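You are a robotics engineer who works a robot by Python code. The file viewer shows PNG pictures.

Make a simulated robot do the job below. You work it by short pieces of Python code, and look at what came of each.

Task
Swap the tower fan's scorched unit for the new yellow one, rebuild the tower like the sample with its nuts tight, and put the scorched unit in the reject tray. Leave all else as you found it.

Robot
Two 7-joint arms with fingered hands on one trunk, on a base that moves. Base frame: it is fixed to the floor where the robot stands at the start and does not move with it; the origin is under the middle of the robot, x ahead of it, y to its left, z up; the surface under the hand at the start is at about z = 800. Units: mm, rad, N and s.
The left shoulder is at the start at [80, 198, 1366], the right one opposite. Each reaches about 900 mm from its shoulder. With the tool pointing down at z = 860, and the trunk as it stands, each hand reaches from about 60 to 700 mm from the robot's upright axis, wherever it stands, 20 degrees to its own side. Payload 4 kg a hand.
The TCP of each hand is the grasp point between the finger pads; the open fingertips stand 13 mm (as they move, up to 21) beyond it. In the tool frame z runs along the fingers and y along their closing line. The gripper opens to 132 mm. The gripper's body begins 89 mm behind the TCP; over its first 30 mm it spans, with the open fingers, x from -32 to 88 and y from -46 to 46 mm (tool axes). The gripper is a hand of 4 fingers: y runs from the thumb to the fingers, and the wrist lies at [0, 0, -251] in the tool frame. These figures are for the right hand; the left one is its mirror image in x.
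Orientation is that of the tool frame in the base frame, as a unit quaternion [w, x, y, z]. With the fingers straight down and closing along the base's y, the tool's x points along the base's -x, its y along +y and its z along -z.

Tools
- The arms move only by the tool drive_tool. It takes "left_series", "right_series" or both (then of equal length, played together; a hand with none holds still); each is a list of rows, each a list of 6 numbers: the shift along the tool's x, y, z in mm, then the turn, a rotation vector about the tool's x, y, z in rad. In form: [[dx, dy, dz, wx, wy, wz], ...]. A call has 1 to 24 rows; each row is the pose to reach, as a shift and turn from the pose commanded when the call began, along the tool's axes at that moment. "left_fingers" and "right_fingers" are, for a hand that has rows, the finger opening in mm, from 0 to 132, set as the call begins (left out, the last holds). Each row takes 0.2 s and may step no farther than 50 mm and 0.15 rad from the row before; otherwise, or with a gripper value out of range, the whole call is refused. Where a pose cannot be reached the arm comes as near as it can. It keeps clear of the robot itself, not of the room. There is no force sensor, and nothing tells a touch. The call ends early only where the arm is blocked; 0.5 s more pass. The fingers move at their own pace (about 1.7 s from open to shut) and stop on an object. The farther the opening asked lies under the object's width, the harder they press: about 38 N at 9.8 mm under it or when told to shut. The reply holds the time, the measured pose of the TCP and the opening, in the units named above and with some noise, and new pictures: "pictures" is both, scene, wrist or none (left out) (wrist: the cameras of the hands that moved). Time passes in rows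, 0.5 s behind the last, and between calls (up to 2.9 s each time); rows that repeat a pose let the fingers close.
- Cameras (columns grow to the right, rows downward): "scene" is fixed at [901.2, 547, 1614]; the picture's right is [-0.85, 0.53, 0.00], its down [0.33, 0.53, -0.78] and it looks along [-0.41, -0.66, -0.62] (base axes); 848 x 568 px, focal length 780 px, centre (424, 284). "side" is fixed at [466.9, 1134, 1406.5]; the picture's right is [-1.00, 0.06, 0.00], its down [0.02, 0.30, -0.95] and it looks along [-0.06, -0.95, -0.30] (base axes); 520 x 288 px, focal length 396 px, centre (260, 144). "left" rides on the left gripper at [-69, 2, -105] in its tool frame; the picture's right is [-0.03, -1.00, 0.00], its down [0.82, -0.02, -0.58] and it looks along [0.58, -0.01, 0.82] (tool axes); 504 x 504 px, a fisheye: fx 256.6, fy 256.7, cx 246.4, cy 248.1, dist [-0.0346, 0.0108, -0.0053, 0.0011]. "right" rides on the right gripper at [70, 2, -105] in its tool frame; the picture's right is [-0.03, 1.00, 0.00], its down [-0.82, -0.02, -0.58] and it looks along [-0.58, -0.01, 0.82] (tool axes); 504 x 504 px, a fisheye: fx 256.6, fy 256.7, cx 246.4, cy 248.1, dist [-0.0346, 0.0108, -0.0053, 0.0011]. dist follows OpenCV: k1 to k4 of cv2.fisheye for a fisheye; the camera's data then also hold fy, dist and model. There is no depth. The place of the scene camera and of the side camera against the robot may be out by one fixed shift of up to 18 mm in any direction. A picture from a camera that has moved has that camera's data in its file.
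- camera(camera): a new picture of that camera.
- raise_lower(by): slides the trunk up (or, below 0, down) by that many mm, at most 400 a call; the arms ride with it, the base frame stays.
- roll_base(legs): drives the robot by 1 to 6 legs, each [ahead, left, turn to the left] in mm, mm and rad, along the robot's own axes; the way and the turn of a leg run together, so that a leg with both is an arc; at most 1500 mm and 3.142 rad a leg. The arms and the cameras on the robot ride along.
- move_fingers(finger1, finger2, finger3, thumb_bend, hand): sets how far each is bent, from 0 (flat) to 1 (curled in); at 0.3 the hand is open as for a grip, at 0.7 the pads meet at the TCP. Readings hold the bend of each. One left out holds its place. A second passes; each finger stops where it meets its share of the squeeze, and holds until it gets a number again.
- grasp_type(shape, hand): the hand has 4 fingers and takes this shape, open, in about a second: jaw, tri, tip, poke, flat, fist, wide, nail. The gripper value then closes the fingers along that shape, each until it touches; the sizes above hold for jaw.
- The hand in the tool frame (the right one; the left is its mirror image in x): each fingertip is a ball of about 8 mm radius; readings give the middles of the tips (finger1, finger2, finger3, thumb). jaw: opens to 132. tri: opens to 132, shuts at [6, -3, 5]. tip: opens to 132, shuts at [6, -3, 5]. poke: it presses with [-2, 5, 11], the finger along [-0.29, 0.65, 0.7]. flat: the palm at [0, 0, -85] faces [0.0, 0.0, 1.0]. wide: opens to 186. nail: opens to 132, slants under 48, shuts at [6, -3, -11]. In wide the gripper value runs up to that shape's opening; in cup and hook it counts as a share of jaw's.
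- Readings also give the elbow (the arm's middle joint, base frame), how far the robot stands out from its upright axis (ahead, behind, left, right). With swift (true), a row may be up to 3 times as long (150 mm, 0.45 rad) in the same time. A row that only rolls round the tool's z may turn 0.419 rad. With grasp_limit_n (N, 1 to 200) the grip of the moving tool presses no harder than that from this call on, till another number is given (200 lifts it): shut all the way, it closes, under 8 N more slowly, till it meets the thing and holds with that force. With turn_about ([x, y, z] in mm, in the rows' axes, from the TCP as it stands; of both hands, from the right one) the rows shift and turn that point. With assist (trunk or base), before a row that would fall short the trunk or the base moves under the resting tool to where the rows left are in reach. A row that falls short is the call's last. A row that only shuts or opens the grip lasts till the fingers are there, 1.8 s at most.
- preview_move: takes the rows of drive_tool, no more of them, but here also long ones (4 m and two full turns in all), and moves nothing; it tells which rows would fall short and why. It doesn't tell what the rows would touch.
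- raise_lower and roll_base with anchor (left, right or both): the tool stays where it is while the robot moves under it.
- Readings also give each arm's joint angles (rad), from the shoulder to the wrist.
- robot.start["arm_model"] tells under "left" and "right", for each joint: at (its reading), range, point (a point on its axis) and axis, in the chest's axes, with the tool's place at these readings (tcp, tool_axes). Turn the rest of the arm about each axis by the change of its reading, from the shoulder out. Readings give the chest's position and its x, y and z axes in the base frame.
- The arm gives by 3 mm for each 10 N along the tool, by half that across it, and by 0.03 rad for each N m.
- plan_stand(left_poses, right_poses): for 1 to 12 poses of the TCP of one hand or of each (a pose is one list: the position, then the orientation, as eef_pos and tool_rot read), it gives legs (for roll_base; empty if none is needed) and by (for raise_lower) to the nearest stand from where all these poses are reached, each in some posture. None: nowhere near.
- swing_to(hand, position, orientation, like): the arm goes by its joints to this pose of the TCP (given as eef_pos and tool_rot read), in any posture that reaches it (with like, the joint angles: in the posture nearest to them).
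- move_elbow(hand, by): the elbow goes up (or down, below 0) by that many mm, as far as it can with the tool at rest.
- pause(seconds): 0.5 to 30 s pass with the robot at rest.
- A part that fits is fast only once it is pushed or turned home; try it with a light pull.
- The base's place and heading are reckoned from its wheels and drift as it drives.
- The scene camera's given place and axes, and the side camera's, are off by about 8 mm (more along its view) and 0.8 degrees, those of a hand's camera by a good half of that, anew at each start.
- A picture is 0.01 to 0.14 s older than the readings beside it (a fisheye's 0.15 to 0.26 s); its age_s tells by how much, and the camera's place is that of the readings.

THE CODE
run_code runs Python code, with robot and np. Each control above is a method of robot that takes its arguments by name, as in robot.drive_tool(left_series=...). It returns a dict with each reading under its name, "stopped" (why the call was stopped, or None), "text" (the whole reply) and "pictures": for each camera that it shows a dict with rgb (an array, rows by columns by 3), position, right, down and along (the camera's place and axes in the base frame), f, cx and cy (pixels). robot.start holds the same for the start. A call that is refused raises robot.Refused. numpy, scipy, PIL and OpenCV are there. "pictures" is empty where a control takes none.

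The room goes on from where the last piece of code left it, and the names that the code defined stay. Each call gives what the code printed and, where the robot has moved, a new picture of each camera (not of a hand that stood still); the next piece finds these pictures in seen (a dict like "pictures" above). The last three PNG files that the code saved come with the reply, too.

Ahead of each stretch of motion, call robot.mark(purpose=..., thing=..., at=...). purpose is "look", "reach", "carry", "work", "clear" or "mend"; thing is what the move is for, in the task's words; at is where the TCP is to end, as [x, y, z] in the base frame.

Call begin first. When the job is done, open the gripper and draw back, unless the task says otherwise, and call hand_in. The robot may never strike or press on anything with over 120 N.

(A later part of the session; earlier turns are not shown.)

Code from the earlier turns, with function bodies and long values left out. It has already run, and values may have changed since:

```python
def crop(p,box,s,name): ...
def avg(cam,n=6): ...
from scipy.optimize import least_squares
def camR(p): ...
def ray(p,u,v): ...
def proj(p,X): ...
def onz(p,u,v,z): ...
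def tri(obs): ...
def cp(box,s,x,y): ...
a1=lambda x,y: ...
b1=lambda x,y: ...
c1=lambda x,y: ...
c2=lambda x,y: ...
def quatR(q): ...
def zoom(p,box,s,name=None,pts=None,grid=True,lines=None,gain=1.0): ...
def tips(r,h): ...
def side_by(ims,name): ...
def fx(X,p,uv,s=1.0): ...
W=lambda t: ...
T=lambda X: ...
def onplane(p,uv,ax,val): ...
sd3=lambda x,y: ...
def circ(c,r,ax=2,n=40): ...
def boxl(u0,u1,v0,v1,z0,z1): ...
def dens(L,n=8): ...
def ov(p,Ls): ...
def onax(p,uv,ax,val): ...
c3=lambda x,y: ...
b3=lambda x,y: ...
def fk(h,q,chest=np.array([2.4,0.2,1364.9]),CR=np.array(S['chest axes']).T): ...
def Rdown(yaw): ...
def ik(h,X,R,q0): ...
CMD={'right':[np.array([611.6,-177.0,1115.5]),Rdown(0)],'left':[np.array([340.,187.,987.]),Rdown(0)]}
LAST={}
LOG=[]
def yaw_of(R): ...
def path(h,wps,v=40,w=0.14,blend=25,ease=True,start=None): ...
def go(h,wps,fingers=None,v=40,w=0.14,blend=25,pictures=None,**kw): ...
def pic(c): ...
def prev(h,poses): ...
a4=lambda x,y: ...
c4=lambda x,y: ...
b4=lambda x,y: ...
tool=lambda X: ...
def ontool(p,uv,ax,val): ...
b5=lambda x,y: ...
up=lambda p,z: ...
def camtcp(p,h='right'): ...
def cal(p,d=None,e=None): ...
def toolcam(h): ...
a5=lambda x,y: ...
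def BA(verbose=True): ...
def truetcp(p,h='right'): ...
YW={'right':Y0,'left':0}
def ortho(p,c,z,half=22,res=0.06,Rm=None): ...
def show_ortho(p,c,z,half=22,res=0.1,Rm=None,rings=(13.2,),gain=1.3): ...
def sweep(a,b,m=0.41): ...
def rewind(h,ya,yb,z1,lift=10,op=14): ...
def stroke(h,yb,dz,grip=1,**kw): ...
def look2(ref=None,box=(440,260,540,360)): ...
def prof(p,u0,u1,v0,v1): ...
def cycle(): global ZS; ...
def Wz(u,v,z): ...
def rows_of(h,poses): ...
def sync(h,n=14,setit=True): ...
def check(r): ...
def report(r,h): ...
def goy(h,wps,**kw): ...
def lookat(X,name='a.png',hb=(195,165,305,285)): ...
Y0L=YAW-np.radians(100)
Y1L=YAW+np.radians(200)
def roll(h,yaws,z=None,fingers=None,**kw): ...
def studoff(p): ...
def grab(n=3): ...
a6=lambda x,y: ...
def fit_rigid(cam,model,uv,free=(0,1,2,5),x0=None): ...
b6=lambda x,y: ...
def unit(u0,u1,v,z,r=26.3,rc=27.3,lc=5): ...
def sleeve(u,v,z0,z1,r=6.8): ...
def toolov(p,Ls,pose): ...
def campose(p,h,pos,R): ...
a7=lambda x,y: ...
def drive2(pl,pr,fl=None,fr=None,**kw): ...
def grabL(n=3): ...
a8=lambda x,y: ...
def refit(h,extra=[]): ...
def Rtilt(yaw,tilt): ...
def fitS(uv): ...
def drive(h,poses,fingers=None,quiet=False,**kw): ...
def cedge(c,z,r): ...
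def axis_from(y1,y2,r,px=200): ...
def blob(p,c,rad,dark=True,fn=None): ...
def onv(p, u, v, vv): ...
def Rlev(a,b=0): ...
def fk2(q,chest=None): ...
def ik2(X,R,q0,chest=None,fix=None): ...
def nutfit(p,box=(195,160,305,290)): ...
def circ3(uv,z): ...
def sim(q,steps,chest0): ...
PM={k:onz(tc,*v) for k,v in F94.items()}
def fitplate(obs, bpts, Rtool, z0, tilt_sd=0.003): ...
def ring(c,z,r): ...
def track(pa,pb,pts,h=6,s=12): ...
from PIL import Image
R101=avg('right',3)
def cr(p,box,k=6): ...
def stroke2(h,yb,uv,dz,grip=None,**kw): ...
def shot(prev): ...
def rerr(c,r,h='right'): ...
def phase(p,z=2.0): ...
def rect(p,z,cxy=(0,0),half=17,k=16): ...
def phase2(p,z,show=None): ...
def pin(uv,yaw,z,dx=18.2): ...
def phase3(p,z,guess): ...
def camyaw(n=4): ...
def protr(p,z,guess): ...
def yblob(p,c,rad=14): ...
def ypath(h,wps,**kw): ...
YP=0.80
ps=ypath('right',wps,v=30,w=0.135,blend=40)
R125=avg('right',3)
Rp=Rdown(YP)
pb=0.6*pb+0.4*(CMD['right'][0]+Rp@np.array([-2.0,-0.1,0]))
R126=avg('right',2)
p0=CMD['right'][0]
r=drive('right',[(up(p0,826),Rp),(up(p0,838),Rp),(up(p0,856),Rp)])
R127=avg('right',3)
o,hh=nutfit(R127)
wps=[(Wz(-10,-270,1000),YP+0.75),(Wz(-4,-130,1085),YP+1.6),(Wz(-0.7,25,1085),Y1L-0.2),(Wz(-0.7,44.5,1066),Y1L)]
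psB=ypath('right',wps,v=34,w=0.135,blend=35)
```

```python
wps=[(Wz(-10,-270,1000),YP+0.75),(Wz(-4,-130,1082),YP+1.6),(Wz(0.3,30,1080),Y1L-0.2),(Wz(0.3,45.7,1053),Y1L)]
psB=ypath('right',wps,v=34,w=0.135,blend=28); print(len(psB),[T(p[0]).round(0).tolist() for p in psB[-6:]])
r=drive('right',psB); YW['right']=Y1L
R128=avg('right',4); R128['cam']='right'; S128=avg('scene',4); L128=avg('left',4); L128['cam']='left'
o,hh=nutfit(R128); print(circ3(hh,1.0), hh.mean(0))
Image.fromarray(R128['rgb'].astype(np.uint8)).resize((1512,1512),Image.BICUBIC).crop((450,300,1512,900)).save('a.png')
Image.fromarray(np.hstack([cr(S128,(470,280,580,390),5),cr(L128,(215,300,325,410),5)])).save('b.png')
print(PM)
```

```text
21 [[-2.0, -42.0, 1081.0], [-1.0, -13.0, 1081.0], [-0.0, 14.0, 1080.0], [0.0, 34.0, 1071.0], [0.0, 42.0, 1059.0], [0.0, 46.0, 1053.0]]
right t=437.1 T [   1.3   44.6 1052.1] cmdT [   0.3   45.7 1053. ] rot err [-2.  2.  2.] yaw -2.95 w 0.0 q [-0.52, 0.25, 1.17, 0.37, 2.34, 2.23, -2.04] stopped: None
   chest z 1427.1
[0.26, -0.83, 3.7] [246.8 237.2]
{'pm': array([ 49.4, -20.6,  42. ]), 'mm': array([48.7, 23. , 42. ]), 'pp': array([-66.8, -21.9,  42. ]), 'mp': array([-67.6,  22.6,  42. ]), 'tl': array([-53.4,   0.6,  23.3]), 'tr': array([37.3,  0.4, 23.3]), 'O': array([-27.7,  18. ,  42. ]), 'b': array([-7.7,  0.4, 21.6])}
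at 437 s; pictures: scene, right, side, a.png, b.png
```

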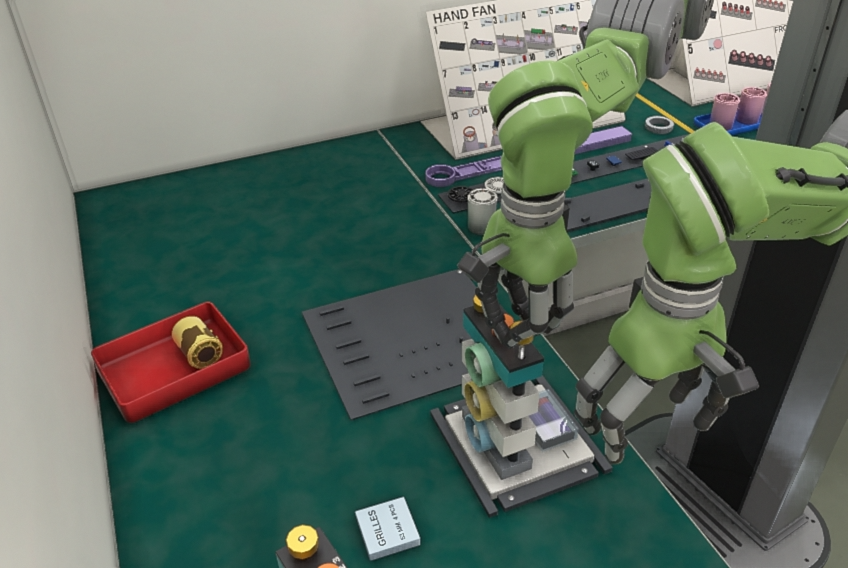

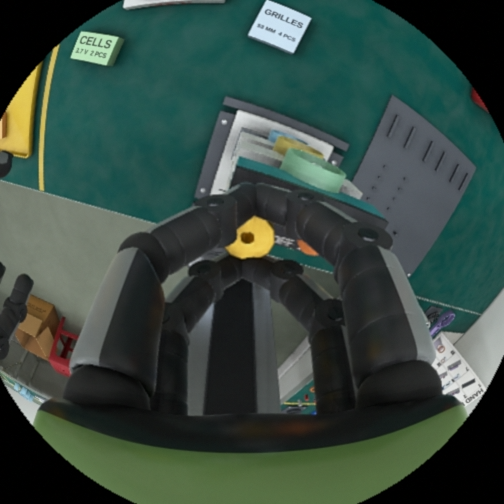

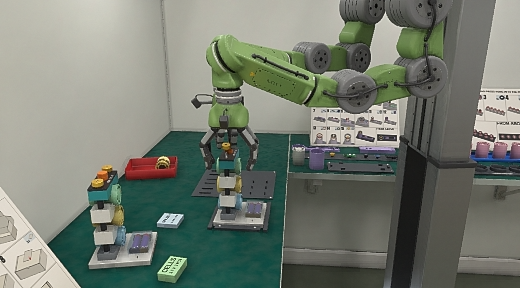

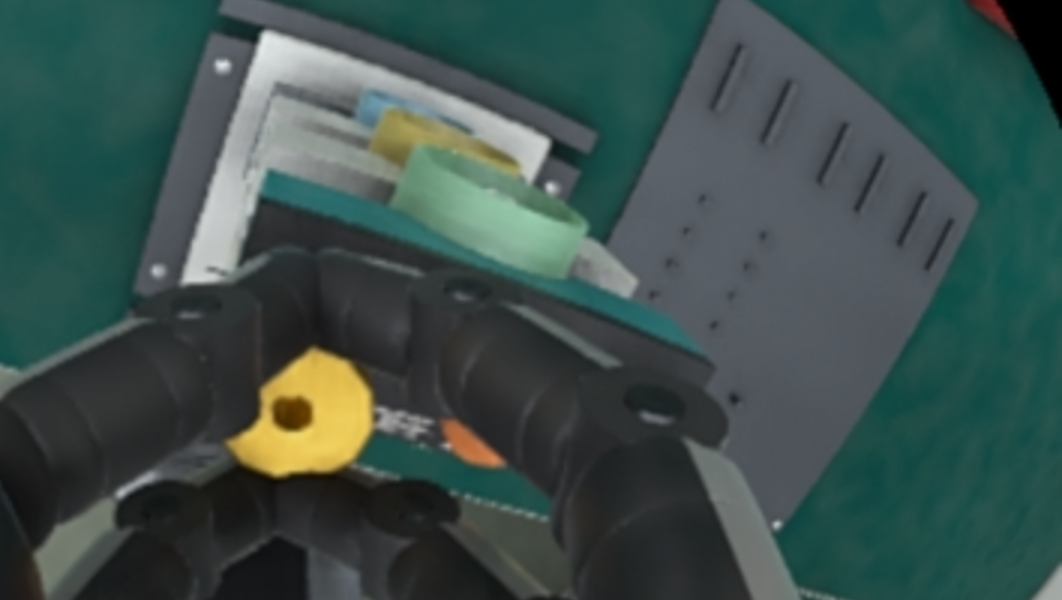

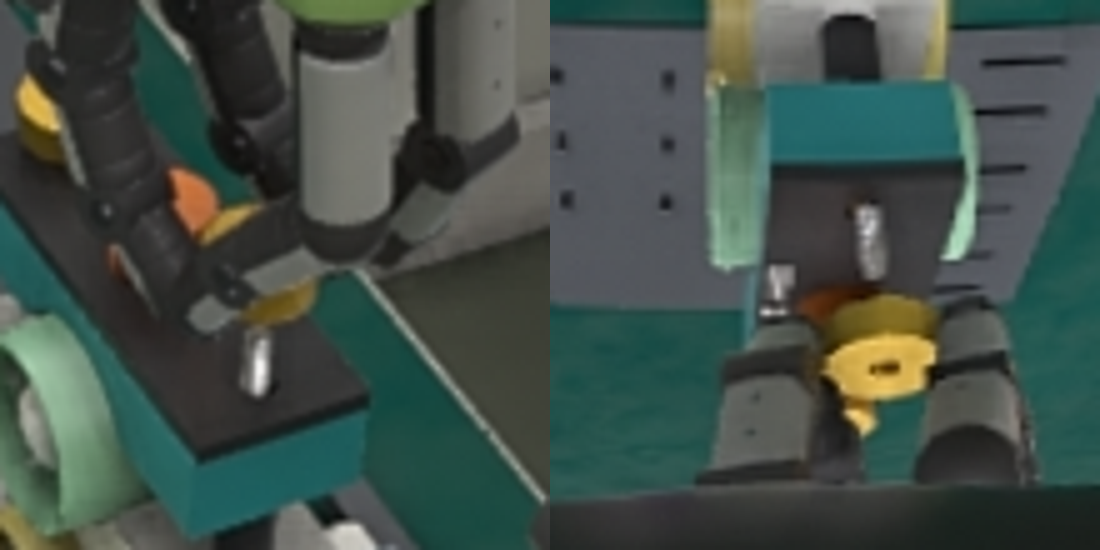

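```python
Image.fromarray(np.hstack([cr(L128,(255,330,305,390),14),cr(S128,(495,310,545,370),14)])).save('b.png')
cl=cal(L128)
for nm,px in (('hole',(281.5,373.3)),('tip',(279.5,354.0)),('base',(278.0,341.5))):
    print(nm,T(onv(cl,*px,45.2)).round(1))
S128['cam']='scene'; cs=cal(S128)
for z in (1008.5,1027.3,1035,1051.5): print(z,np.round(proj(cs,Wz(-0.6,45.2,z)),1))
```

```text
hole [-475.6  -46.4 1048.2]
tip [-475.8  -46.4 1023.6]
base [-476.   -46.4 1006.5]
1008.5 [520.7 357.7]
1027.3 [521.7 345.3]
1035 [522.2 340.2]
1051.5 [523.1 329. ]
at 437 s; pictures: b.png
```

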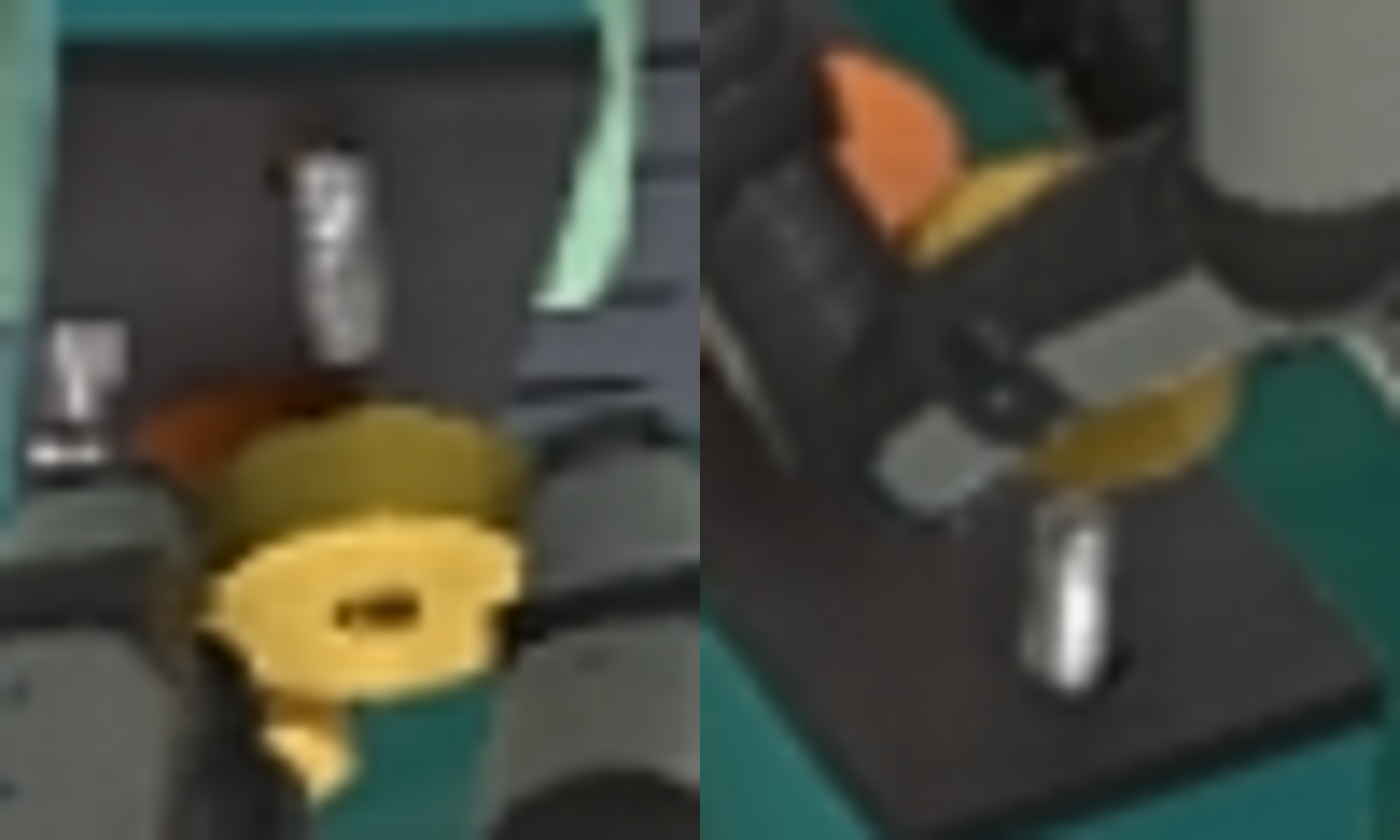

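```python
for nm,px in (('hole',(281.4,373.2)),('tip',(279.2,354.0)),('base',(278.0,341.5))):
    print(nm,onv(cl,*px,45.2).round(1))
def sc(x,y): return np.array([495+(x-700)/14-.5,310+y/14-.5])
top=[sc(*q) for q in ((912,243),(935,205),(975,175),(1030,157),(1080,148))]
bot=[sc(*q) for q in ((1035,480),(1090,497),(1150,487),(1200,458),(1232,420))]
tip=sc(1073,515); print('tip',T(onz(cs,*tip,1027.3)).round(1), 'base',T(onz(cs,*sc(1065,668),1008.5)).round(1))
def lc(x,y): return np.array([255+x/14-.5,330+y/14-.5])
u_h=onv(cl,281.4,373.2,45.2)[0]-onv(cl,279.2,354.0,45.2)[0]
t0=T(onz(cs,*tip,1027.3))
def res(x):
    u,v,z,h=x; c=Wz(u,v,z)[:2]
    e=[np.linalg.norm(onz(cs,*q,z)[:2]-c)-12.6 for q in top]+[np.linalg.norm(onz(cs,*q,z-h)[:2]-c)-12.6 for q in bot]
    return np.r_[e,(h-12)*0.3,(z-1051.5)*0.3,(u-t0[0]-u_h)*1.0]
s=least_squares(res,[0,45,1051,12]); print(s.x.round(1),s.fun.round(1),'rel',(s.x[:2]-t0[:2]).round(1))
# the same fit on the seated right nut gives the thickness
Image.fromarray(cr(R128,(200,140,400,280),6)).save('a.png')
```

```text
hole [  -0.8   45.2 1048.1]
tip [  -1.2   45.2 1023.6]
base [  -1.2   45.2 1006.5]
tip [   0.7   46.3 1027.3] base [  -0.8   44.5 1008.5]
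[   0.9   44.9 1053.1   12.7] [ 0.5  0.  -0.2 -0.2  0.5 -0.8  0.5  0.4  0.   0.2  0.2  0.5 -0.2] rel [ 0.2 -1.4]
at 437 s; pictures: a.png
```

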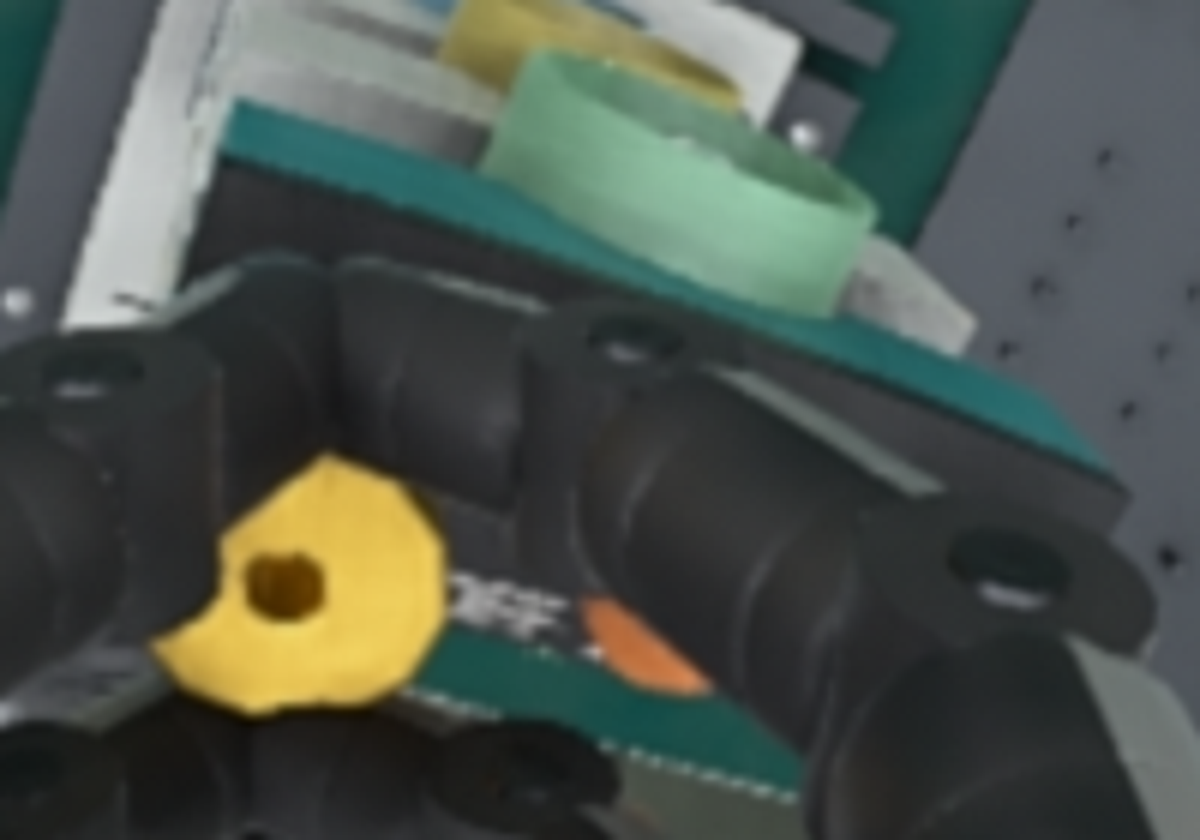

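```python
def rc(x,y): return np.array([200+x/6-.5,140+y/6-.5])
obs={'pp':rc(222,157),'pm':rc(1130,492)}
bp=[rc(*q) for q in ((587,625),(600,655),(625,677),(665,692),(703,692))]
Rt=quatR(LAST['r']['right_tool_rot'])
a,b=fitplate(obs,bp,Rt,0); print(a.round(1),b.round(1))
print(Rdown(Y1L)[:2,:2], T(Wz(0,0,0)+Rdown(Y1L)@[1,0,0]).round(2),T(Wz(0,0,0)+Rdown(Y1L)@[0,1,0]).round(2))
```

```text
res [-1.2 -0.2 -1.2  0.9  1.   0.7  0.2 -0.1 -0.2  0.4  0.6 -0.7] rot [  4.   6. -23.]
[-31.2  84.4  25.8] [-2.  -1.6 26. ]
[[ 1.   0.2]
 [ 0.2 -1. ]] [0.9 0.3 0. ] [ 0.3 -0.9  0. ]
at 437 s; pictures: none, as the robot has not moved
```

```python
RL=Rdown(Y1L)
r=drive('right',[(Wz(-0.1,46.0,1049),RL),(Wz(-0.1,46.0,1045.5),RL),(Wz(-0.1,46.0,1042.5),RL),(Wz(-0.1,46.0,1040),RL)])
def shotL(prev):
    R=avg('right',3); R['cam']='right'; S=avg('scene',3); L=avg('left',3)
    try: print(studoff(R))
    except Exception as e: print(e)
    print(LAST['r']['right_fingertips'])
    Image.fromarray(np.hstack([cr(prev,(195,180,305,290),5),cr(R,(195,180,305,290),5)])).save('a.png')
    Image.fromarray(np.hstack([cr(S,(470,290,570,390),6),cr(L,(230,300,330,400),6)])).save('b.png')
    return R,S,L
R129,S129,L129=shotL(R128)
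```

```text
right t=438.4 T [  -0.    45.8 1040. ] cmdT [  -0.1   46.  1040. ] rot err [-2. -0.  2.] yaw -2.95 w 0.0 q [-0.52, 0.25, 1.13, 0.38, 2.36, 2.2, -2.02] stopped: None
   chest z 1427.1
([0.03, 2.96], [246.9, 239.4])
[[17.9, 6.4, 5.3], [-17.8, -0.4, 3.6], [-17.7, -6.8, 7.2], [19.2, 0.2, 4.0]]
at 438 s; pictures: scene, right, side, a.png, b.png
```

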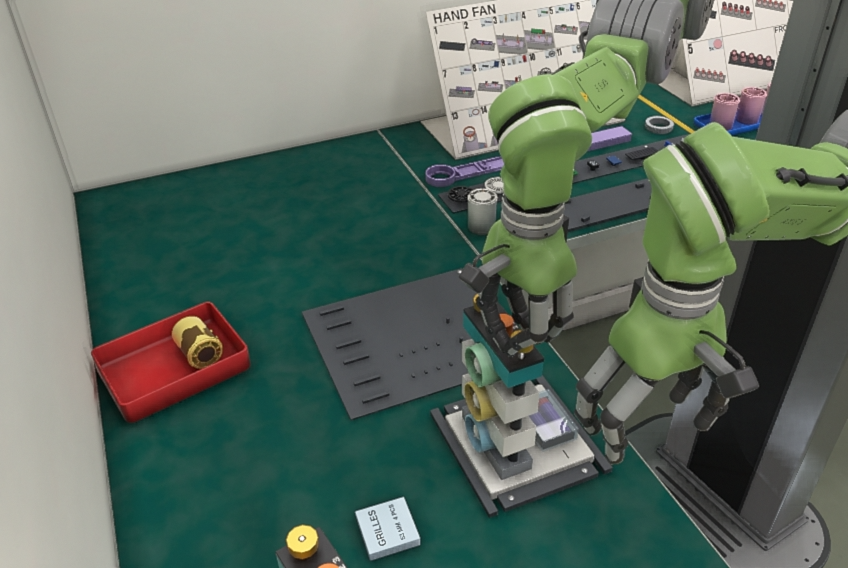

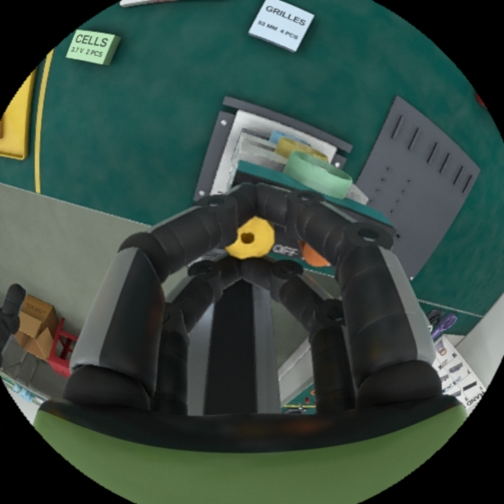

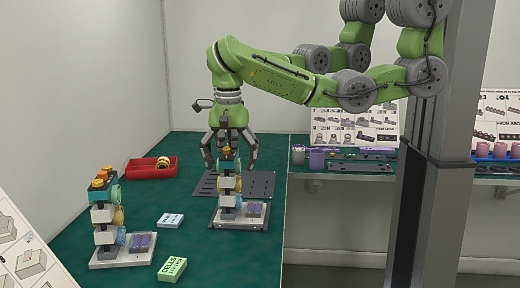

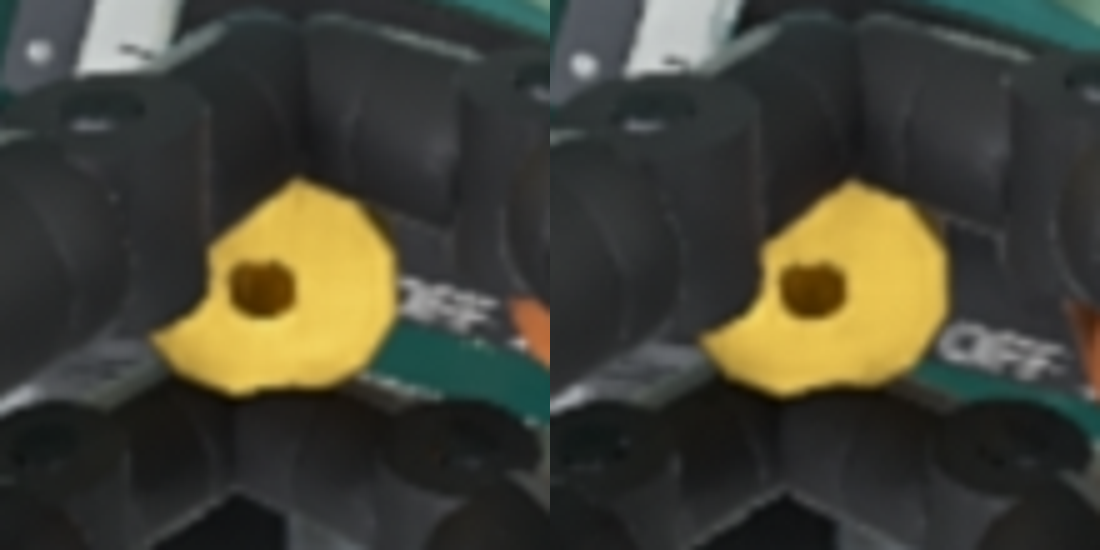

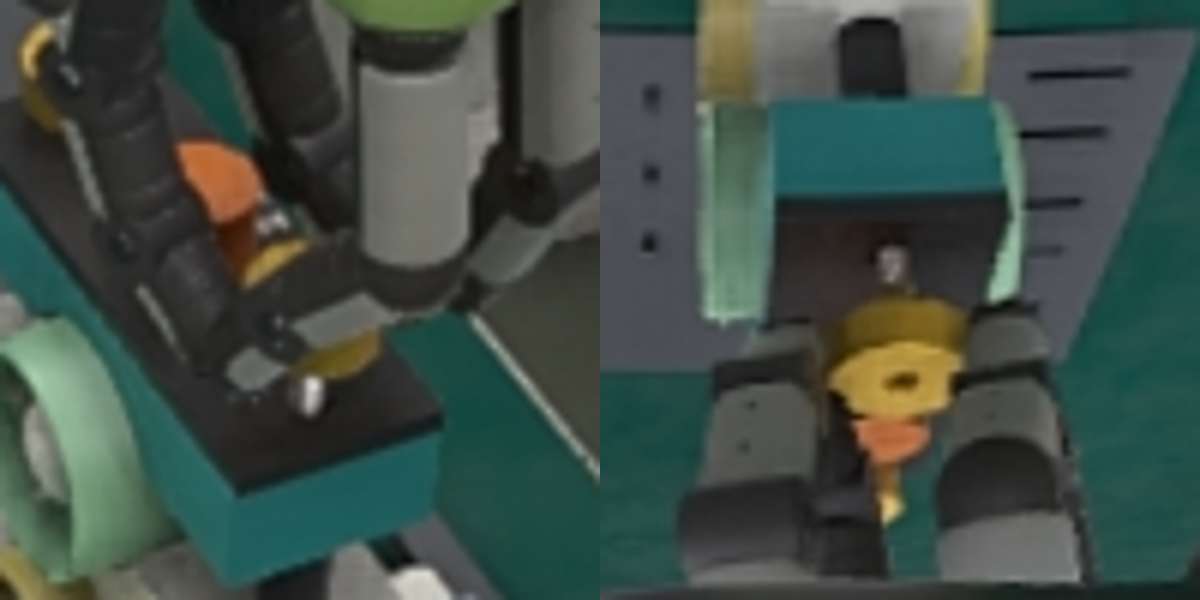

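```python
psr=[(Wz(-0.1,46.0,z),RL) for z in (1038,1035.5,1033,1031.2,1030,1029.3)]
pl,Rl=CMD['left']; tgt=Wz(-55,305,1085); print(T(pl))
psl=[(pl+(tgt-pl)*s,Rl) for s in (0.1,0.3,0.55,0.78,0.93,1.0)]
a=dict(right_series=rows_of('right',psr),left_series=rows_of('left',psl))
t=robot.preview_move(**a)['text']; print(t[:200]); assert t.startswith('every row is in reach')
robot.mark(purpose='carry',thing='nut',at=psr[-1][0].tolist())
r=robot.drive_tool(**a); LAST['r']=r; CMD['right']=list(psr[-1]); CMD['left']=list(psl[-1]); LOG.append(('right',CMD['right'],r)); report(r,'right'); report(r,'left'); check(r)
R130,S130,L130=shotL(R129)
```

```text
[ -38.9  214.7 1061.6]
every row is in reach
left fingertips at the last pose, as now bent (base frame): [[425.0, 352.0, 1080.0], [419.0, 316.0, 1080.0], [514.0, 301.0, 1080.0], [520.0, 337.0, 1080.0]]
right fingertips at t
right t=440.8 T [  -0.5   46.9 1030.6] cmdT [  -0.1   46.  1029.3] rot err [-2.  2.  2.] yaw -2.95 w 0.0 q [-0.52, 0.25, 1.11, 0.39, 2.38, 2.17, -2.0] stopped: None
   chest z 1427.1
left t=440.8 T [ -53.5  306.1 1084.3] cmdT [ -55.  305. 1085.] rot err [-0.  1.  1.] yaw 1.41 w 77.9 q [0.29, -0.06, 1.36, 0.68, 2.08, 2.61, -1.51] stopped: None
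   chest z 1427.1
([0.05, -1.09], [247.9, 237.1])
[[17.9, 6.6, 6.5], [-17.8, 0.3, 2.9], [-17.7, -6.8, 7.2], [19.2, 0.2, 4.0]]
at 441 s; pictures: scene, right, left, side, a.png, b.png
```

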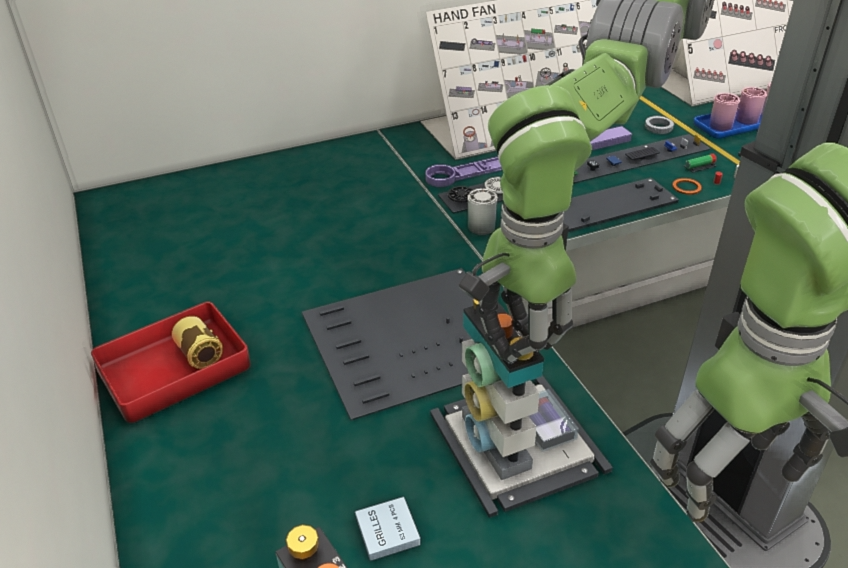

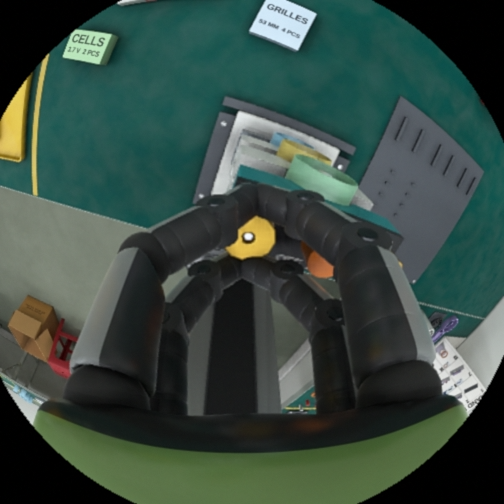

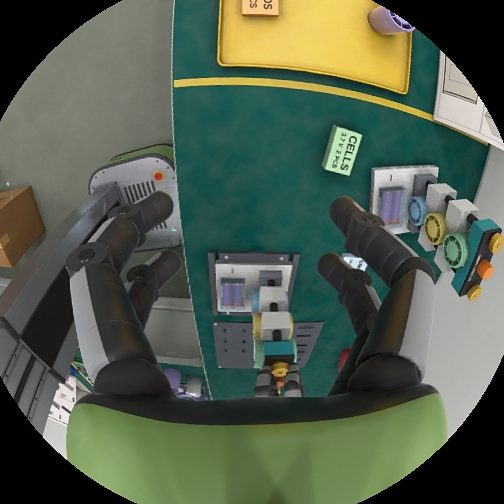

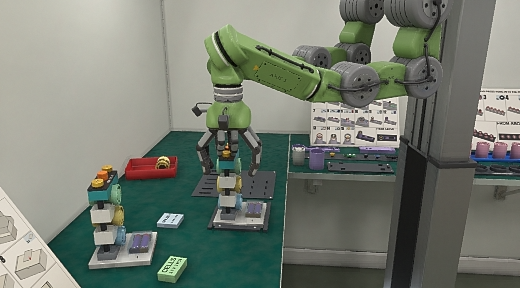

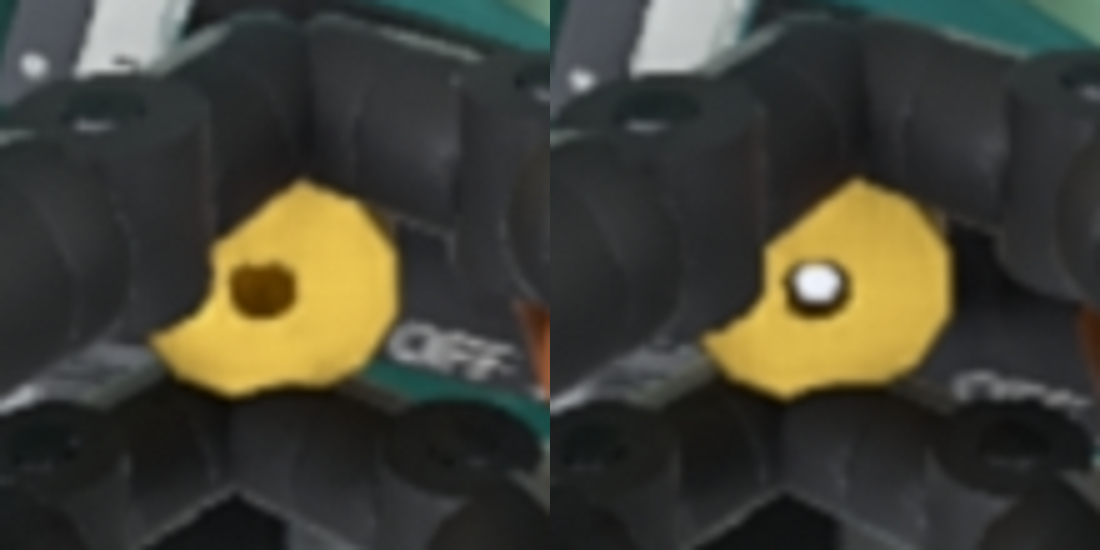

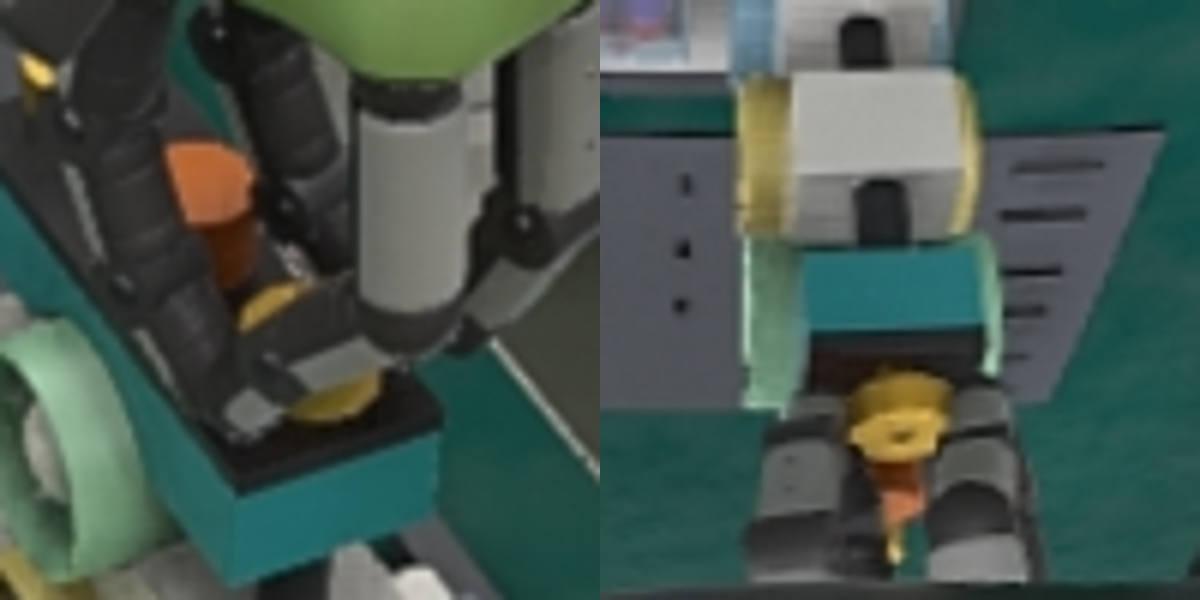

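```python
SL=(-0.5,45.8)
robot.mark(purpose='work',thing='nut',at=Wz(*SL,1028.3).tolist())
r=stroke2('right',Y0L,SL,-0.8)
R131=avg('right',2); R131['cam']='right'; print(studoff(R131),r['right_fingertips'])
assert studoff(R131)[0][1]>-0.6
r=rewind('right',Y0L,Y1L,1029.0,lift=8,op=14)
R132=avg('right',2); R132['cam']='right'; print(studoff(R132),phase3(R132,2,(0,0)))
R133,S133,L133=shotL(R131)
```

```text
right t=444.4 T [  -1.6   45.8 1027.9] cmdT [  -0.5   45.8 1028.5] rot err [ 2.  1. -4.] yaw -1.91 w 0.0 q [-0.52, 0.5, 0.3, 1.2, 2.04, 2.65, 2.9] stopped: None
   chest z 1427.2
([0.1, 0.02], [249.3, 237.1]) [[17.9, 6.6, 6.5], [-17.8, 0.3, 2.9], [-17.6, -5.6, 5.9], [19.2, 0.2, 4.0]]
right t=448.9 T [   0.5   47.8 1030.7] cmdT [  -0.5   45.8 1029. ] rot err [-4.  4.  0.] yaw -2.95 w 13.4 q [-0.52, 0.25, 1.11, 0.37, 2.4, 2.14, -1.99] stopped: None
   chest z 1433.5
([0.12, -0.37], [246.8, 235.7]) (np.float64(0.702), np.float64(7.0), [0.24, -0.72, 12.47])
([0.04, -0.31], [247.1, 237.3])
[[18.2, 15.5, 6.2], [-17.5, 14.9, 4.9], [-18.1, -15.2, 5.9], [17.7, -14.9, 5.6]]
at 449 s; pictures: scene, right, side, a.png, b.png
```

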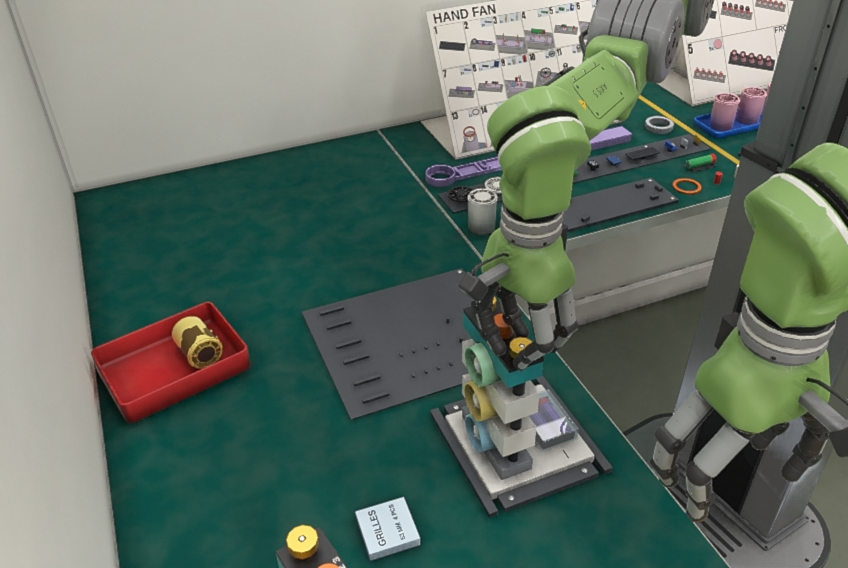

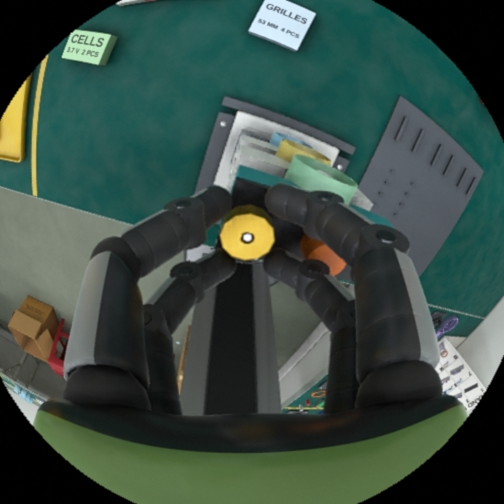

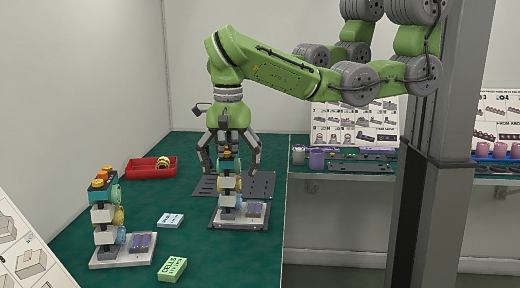

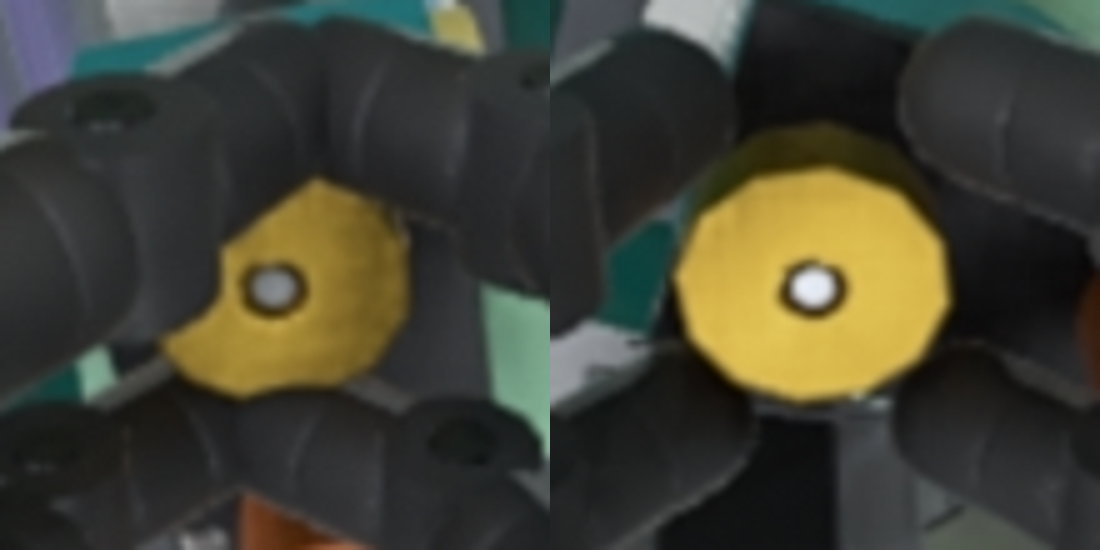

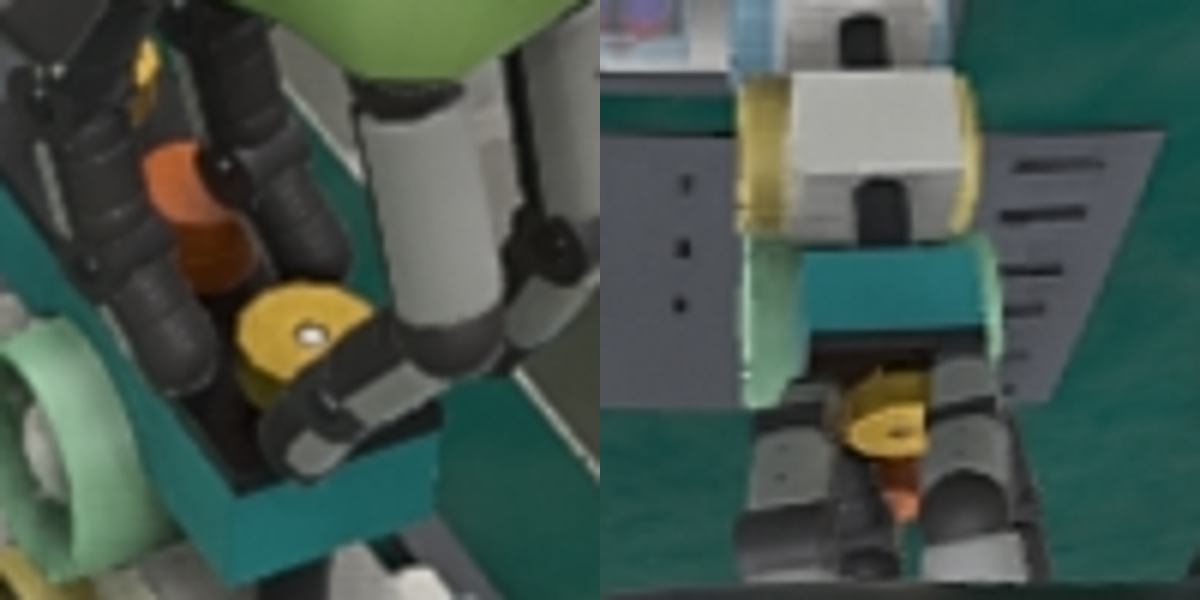

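```python
robot.mark(purpose='work',thing='nut',at=Wz(*SL,1027.5).tolist())
prev=-0.35
for z1,dz in ((1028.3,-0.85),(1027.6,-0.8)):
    r=stroke('right',Y0L,dz,grip=0,grasp_limit_n=14)
    r=rewind('right',Y0L,Y1L,z1,lift=8,op=14)
    Rk=avg('right',3); Rk['cam']='right'; so=studoff(Rk); print(so,phase3(Rk,2,(0,0)))
    if so[0][1]<prev+0.25: break
    prev=so[0][1]
R134,S134,L134=shotL(R133)
```

```text
right t=453.4 T [  -0.2   46.3 1027.8] cmdT [  -0.5   45.8 1028.2] rot err [ 0.  0. -7.] yaw -1.91 w 0.0 q [-0.52, 0.49, 0.29, 1.2, 2.07, 2.62, 2.93] stopped: None
   chest z 1433.1
right t=457.8 T [   0.5   46.4 1029.1] cmdT [  -0.5   45.8 1028.3] rot err [-4.  2. -2.] yaw -2.95 w 14.5 q [-0.52, 0.25, 1.12, 0.36, 2.4, 2.14, -1.98] stopped: None
   chest z 1434.0
([0.08, 0.07], [246.1, 234.8]) (np.float64(0.567), np.float64(4.7), [0.9, -1.09, 12.35])
right t=461.8 T [  -0.3   46.1 1026.3] cmdT [  -0.5   45.8 1027.5] rot err [ 2.  1. -7.] yaw -1.91 w 0.0 q [-0.52, 0.47, 0.34, 1.17, 2.08, 2.59, 2.94] stopped: None
   chest z 1432.8
right t=466.4 T [   1.2   46.5 1028.5] cmdT [  -0.5   45.8 1027.6] rot err [-4. -0.  4.] yaw -2.95 w 14.0 q [-0.52, 0.25, 1.15, 0.3, 2.42, 2.1, -1.96] stopped: None
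   chest z 1433.3
([0.16, 0.79], [246.6, 236.8]) (np.float64(0.705), np.float64(7.0), [-0.19, -0.85, 12.49])
([0.15, 0.78], [246.6, 236.8])
[[17.5, 15.6, 5.5], [-17.7, 14.9, 4.5], [-17.8, -14.9, 5.7], [18.6, -14.8, 4.7]]
at 466 s; pictures: scene, side, a.png, b.png
```

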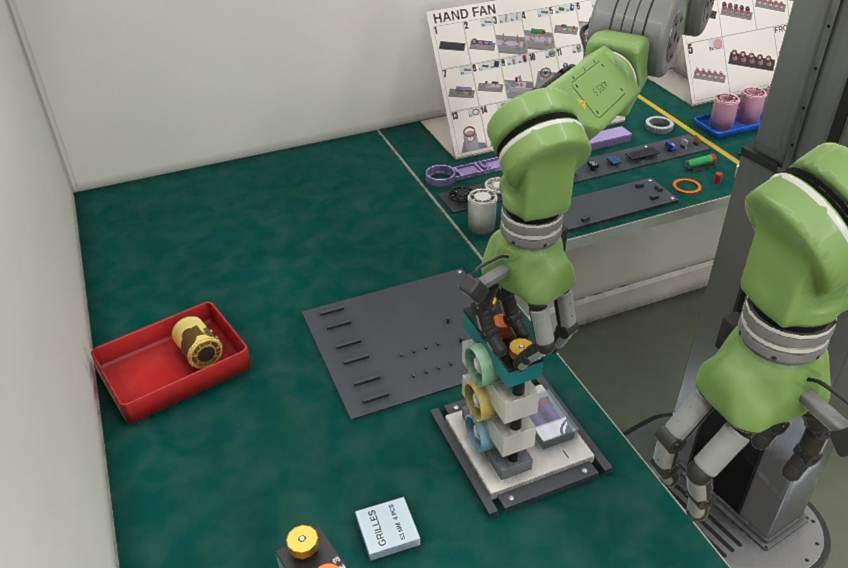

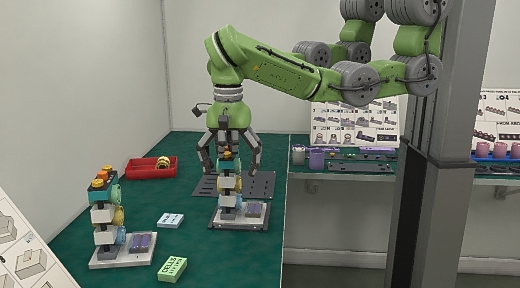

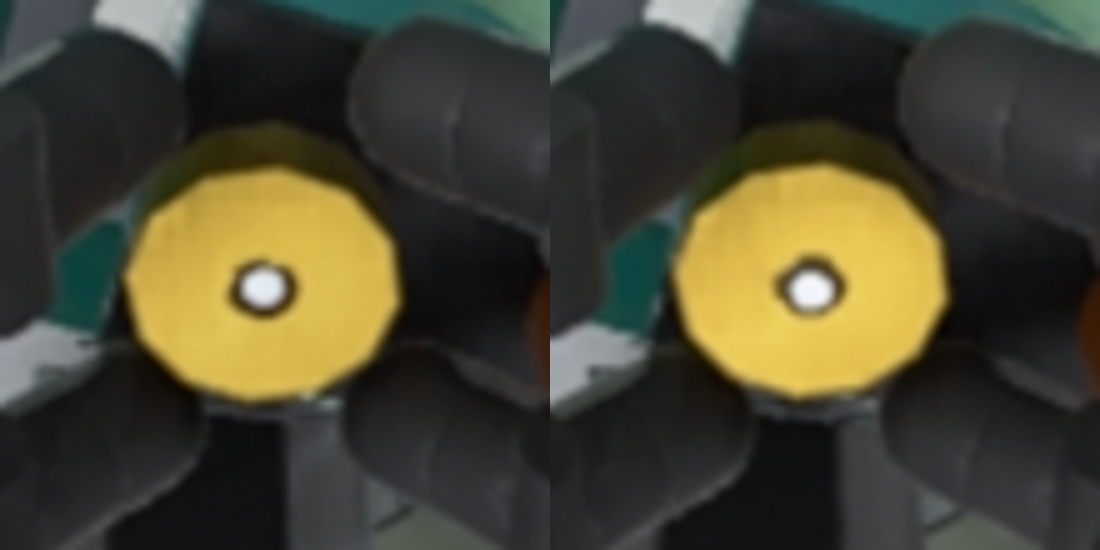

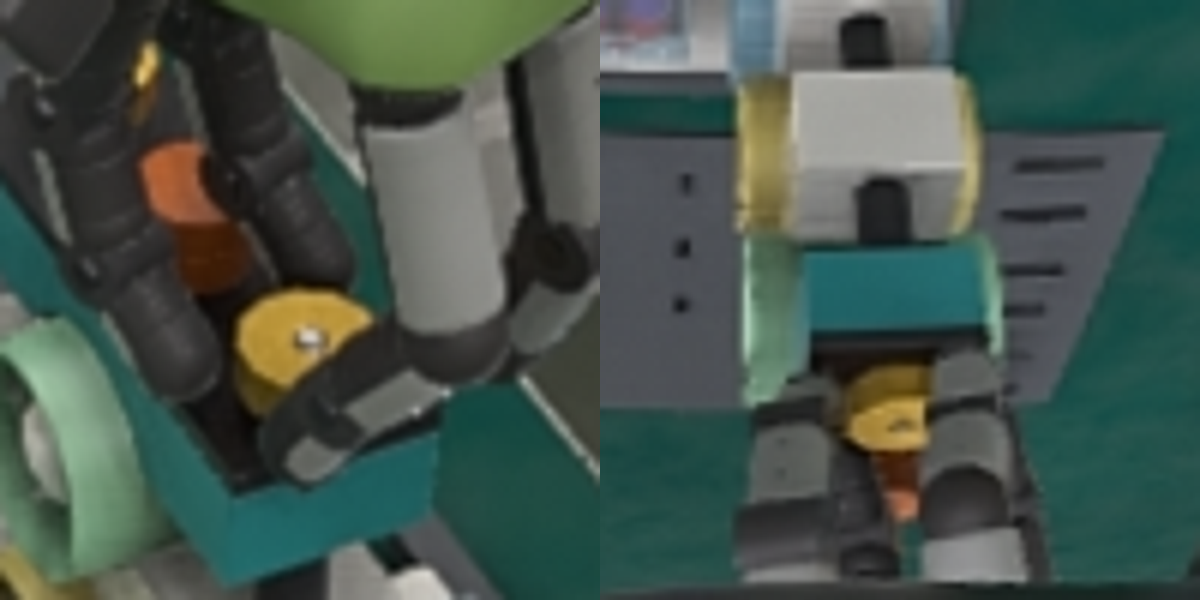

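```python
robot.mark(purpose='work',thing='nut',at=Wz(*SL,1026.8).tolist())
prev=0.79
for z1,dz in ((1027.0,-0.6),(1026.8,-0.2)):
    r=stroke('right',Y0L,dz,grip=0,grasp_limit_n=15)
    print(r['right_fingertips'])
    r=rewind('right',Y0L,Y1L,z1,lift=8,op=14)
    Rk=avg('right',3); Rk['cam']='right'; so=studoff(Rk); print(so,phase3(Rk,2,(0,0)))
    if so[0][1]<prev+0.25: break
    prev=so[0][1]
R135,S135,L135=shotL(R134)
```

```text
right t=470.7 T [  -0.3   45.9 1025.9] cmdT [  -0.5   45.8 1027. ] rot err [-2.  3. -4.] yaw -1.91 w 0.2 q [-0.52, 0.46, 0.39, 1.12, 2.1, 2.57, 2.96] stopped: None
   chest z 1432.4
[[18.4, 2.7, 2.9], [-18.0, 3.3, 3.6], [-18.0, -2.0, 2.5], [18.7, -4.6, 2.9]]
right t=475.6 T [  -1.    47.5 1028.6] cmdT [  -0.5   45.8 1027. ] rot err [-4.  2.  0.] yaw -2.95 w 13.6 q [-0.52, 0.24, 1.16, 0.3, 2.42, 2.1, -1.96] stopped: None
   chest z 1433.0
([0.26, 1.55], [249.3, 235.7]) (np.float64(0.726), np.float64(11.1), [0.42, 0.43, 12.55])
right t=479.7 T [   0.9   46.7 1025.8] cmdT [  -0.5   45.8 1026.8] rot err [-4.  2.  1.] yaw -1.90 w 0.1 q [-0.52, 0.48, 0.35, 1.14, 2.09, 2.58, 2.94] stopped: None
   chest z 1432.6
[[18.2, 2.3, 3.3], [-17.8, 7.3, 5.3], [-18.2, 0.4, 1.4], [18.1, -5.4, 4.2]]
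right t=484.2 T [  -0.1   46.6 1026.5] cmdT [  -0.5   45.8 1026.8] rot err [-6.  1.  2.] yaw -2.95 w 13.2 q [-0.52, 0.24, 1.16, 0.3, 2.42, 2.1, -1.96] stopped: None
   chest z 1431.8
([0.13, 2.27], [247.6, 235.8]) (np.float64(0.764), np.float64(-4.1), [0.46, -0.41, 12.46])
([0.12, 2.28], [247.6, 235.8])
[[18.9, 16.0, 5.0], [-18.4, 14.2, 4.8], [-17.9, -15.2, 6.1], [19.0, -15.4, 5.1]]
at 484 s; pictures: scene, side, a.png, b.png
```

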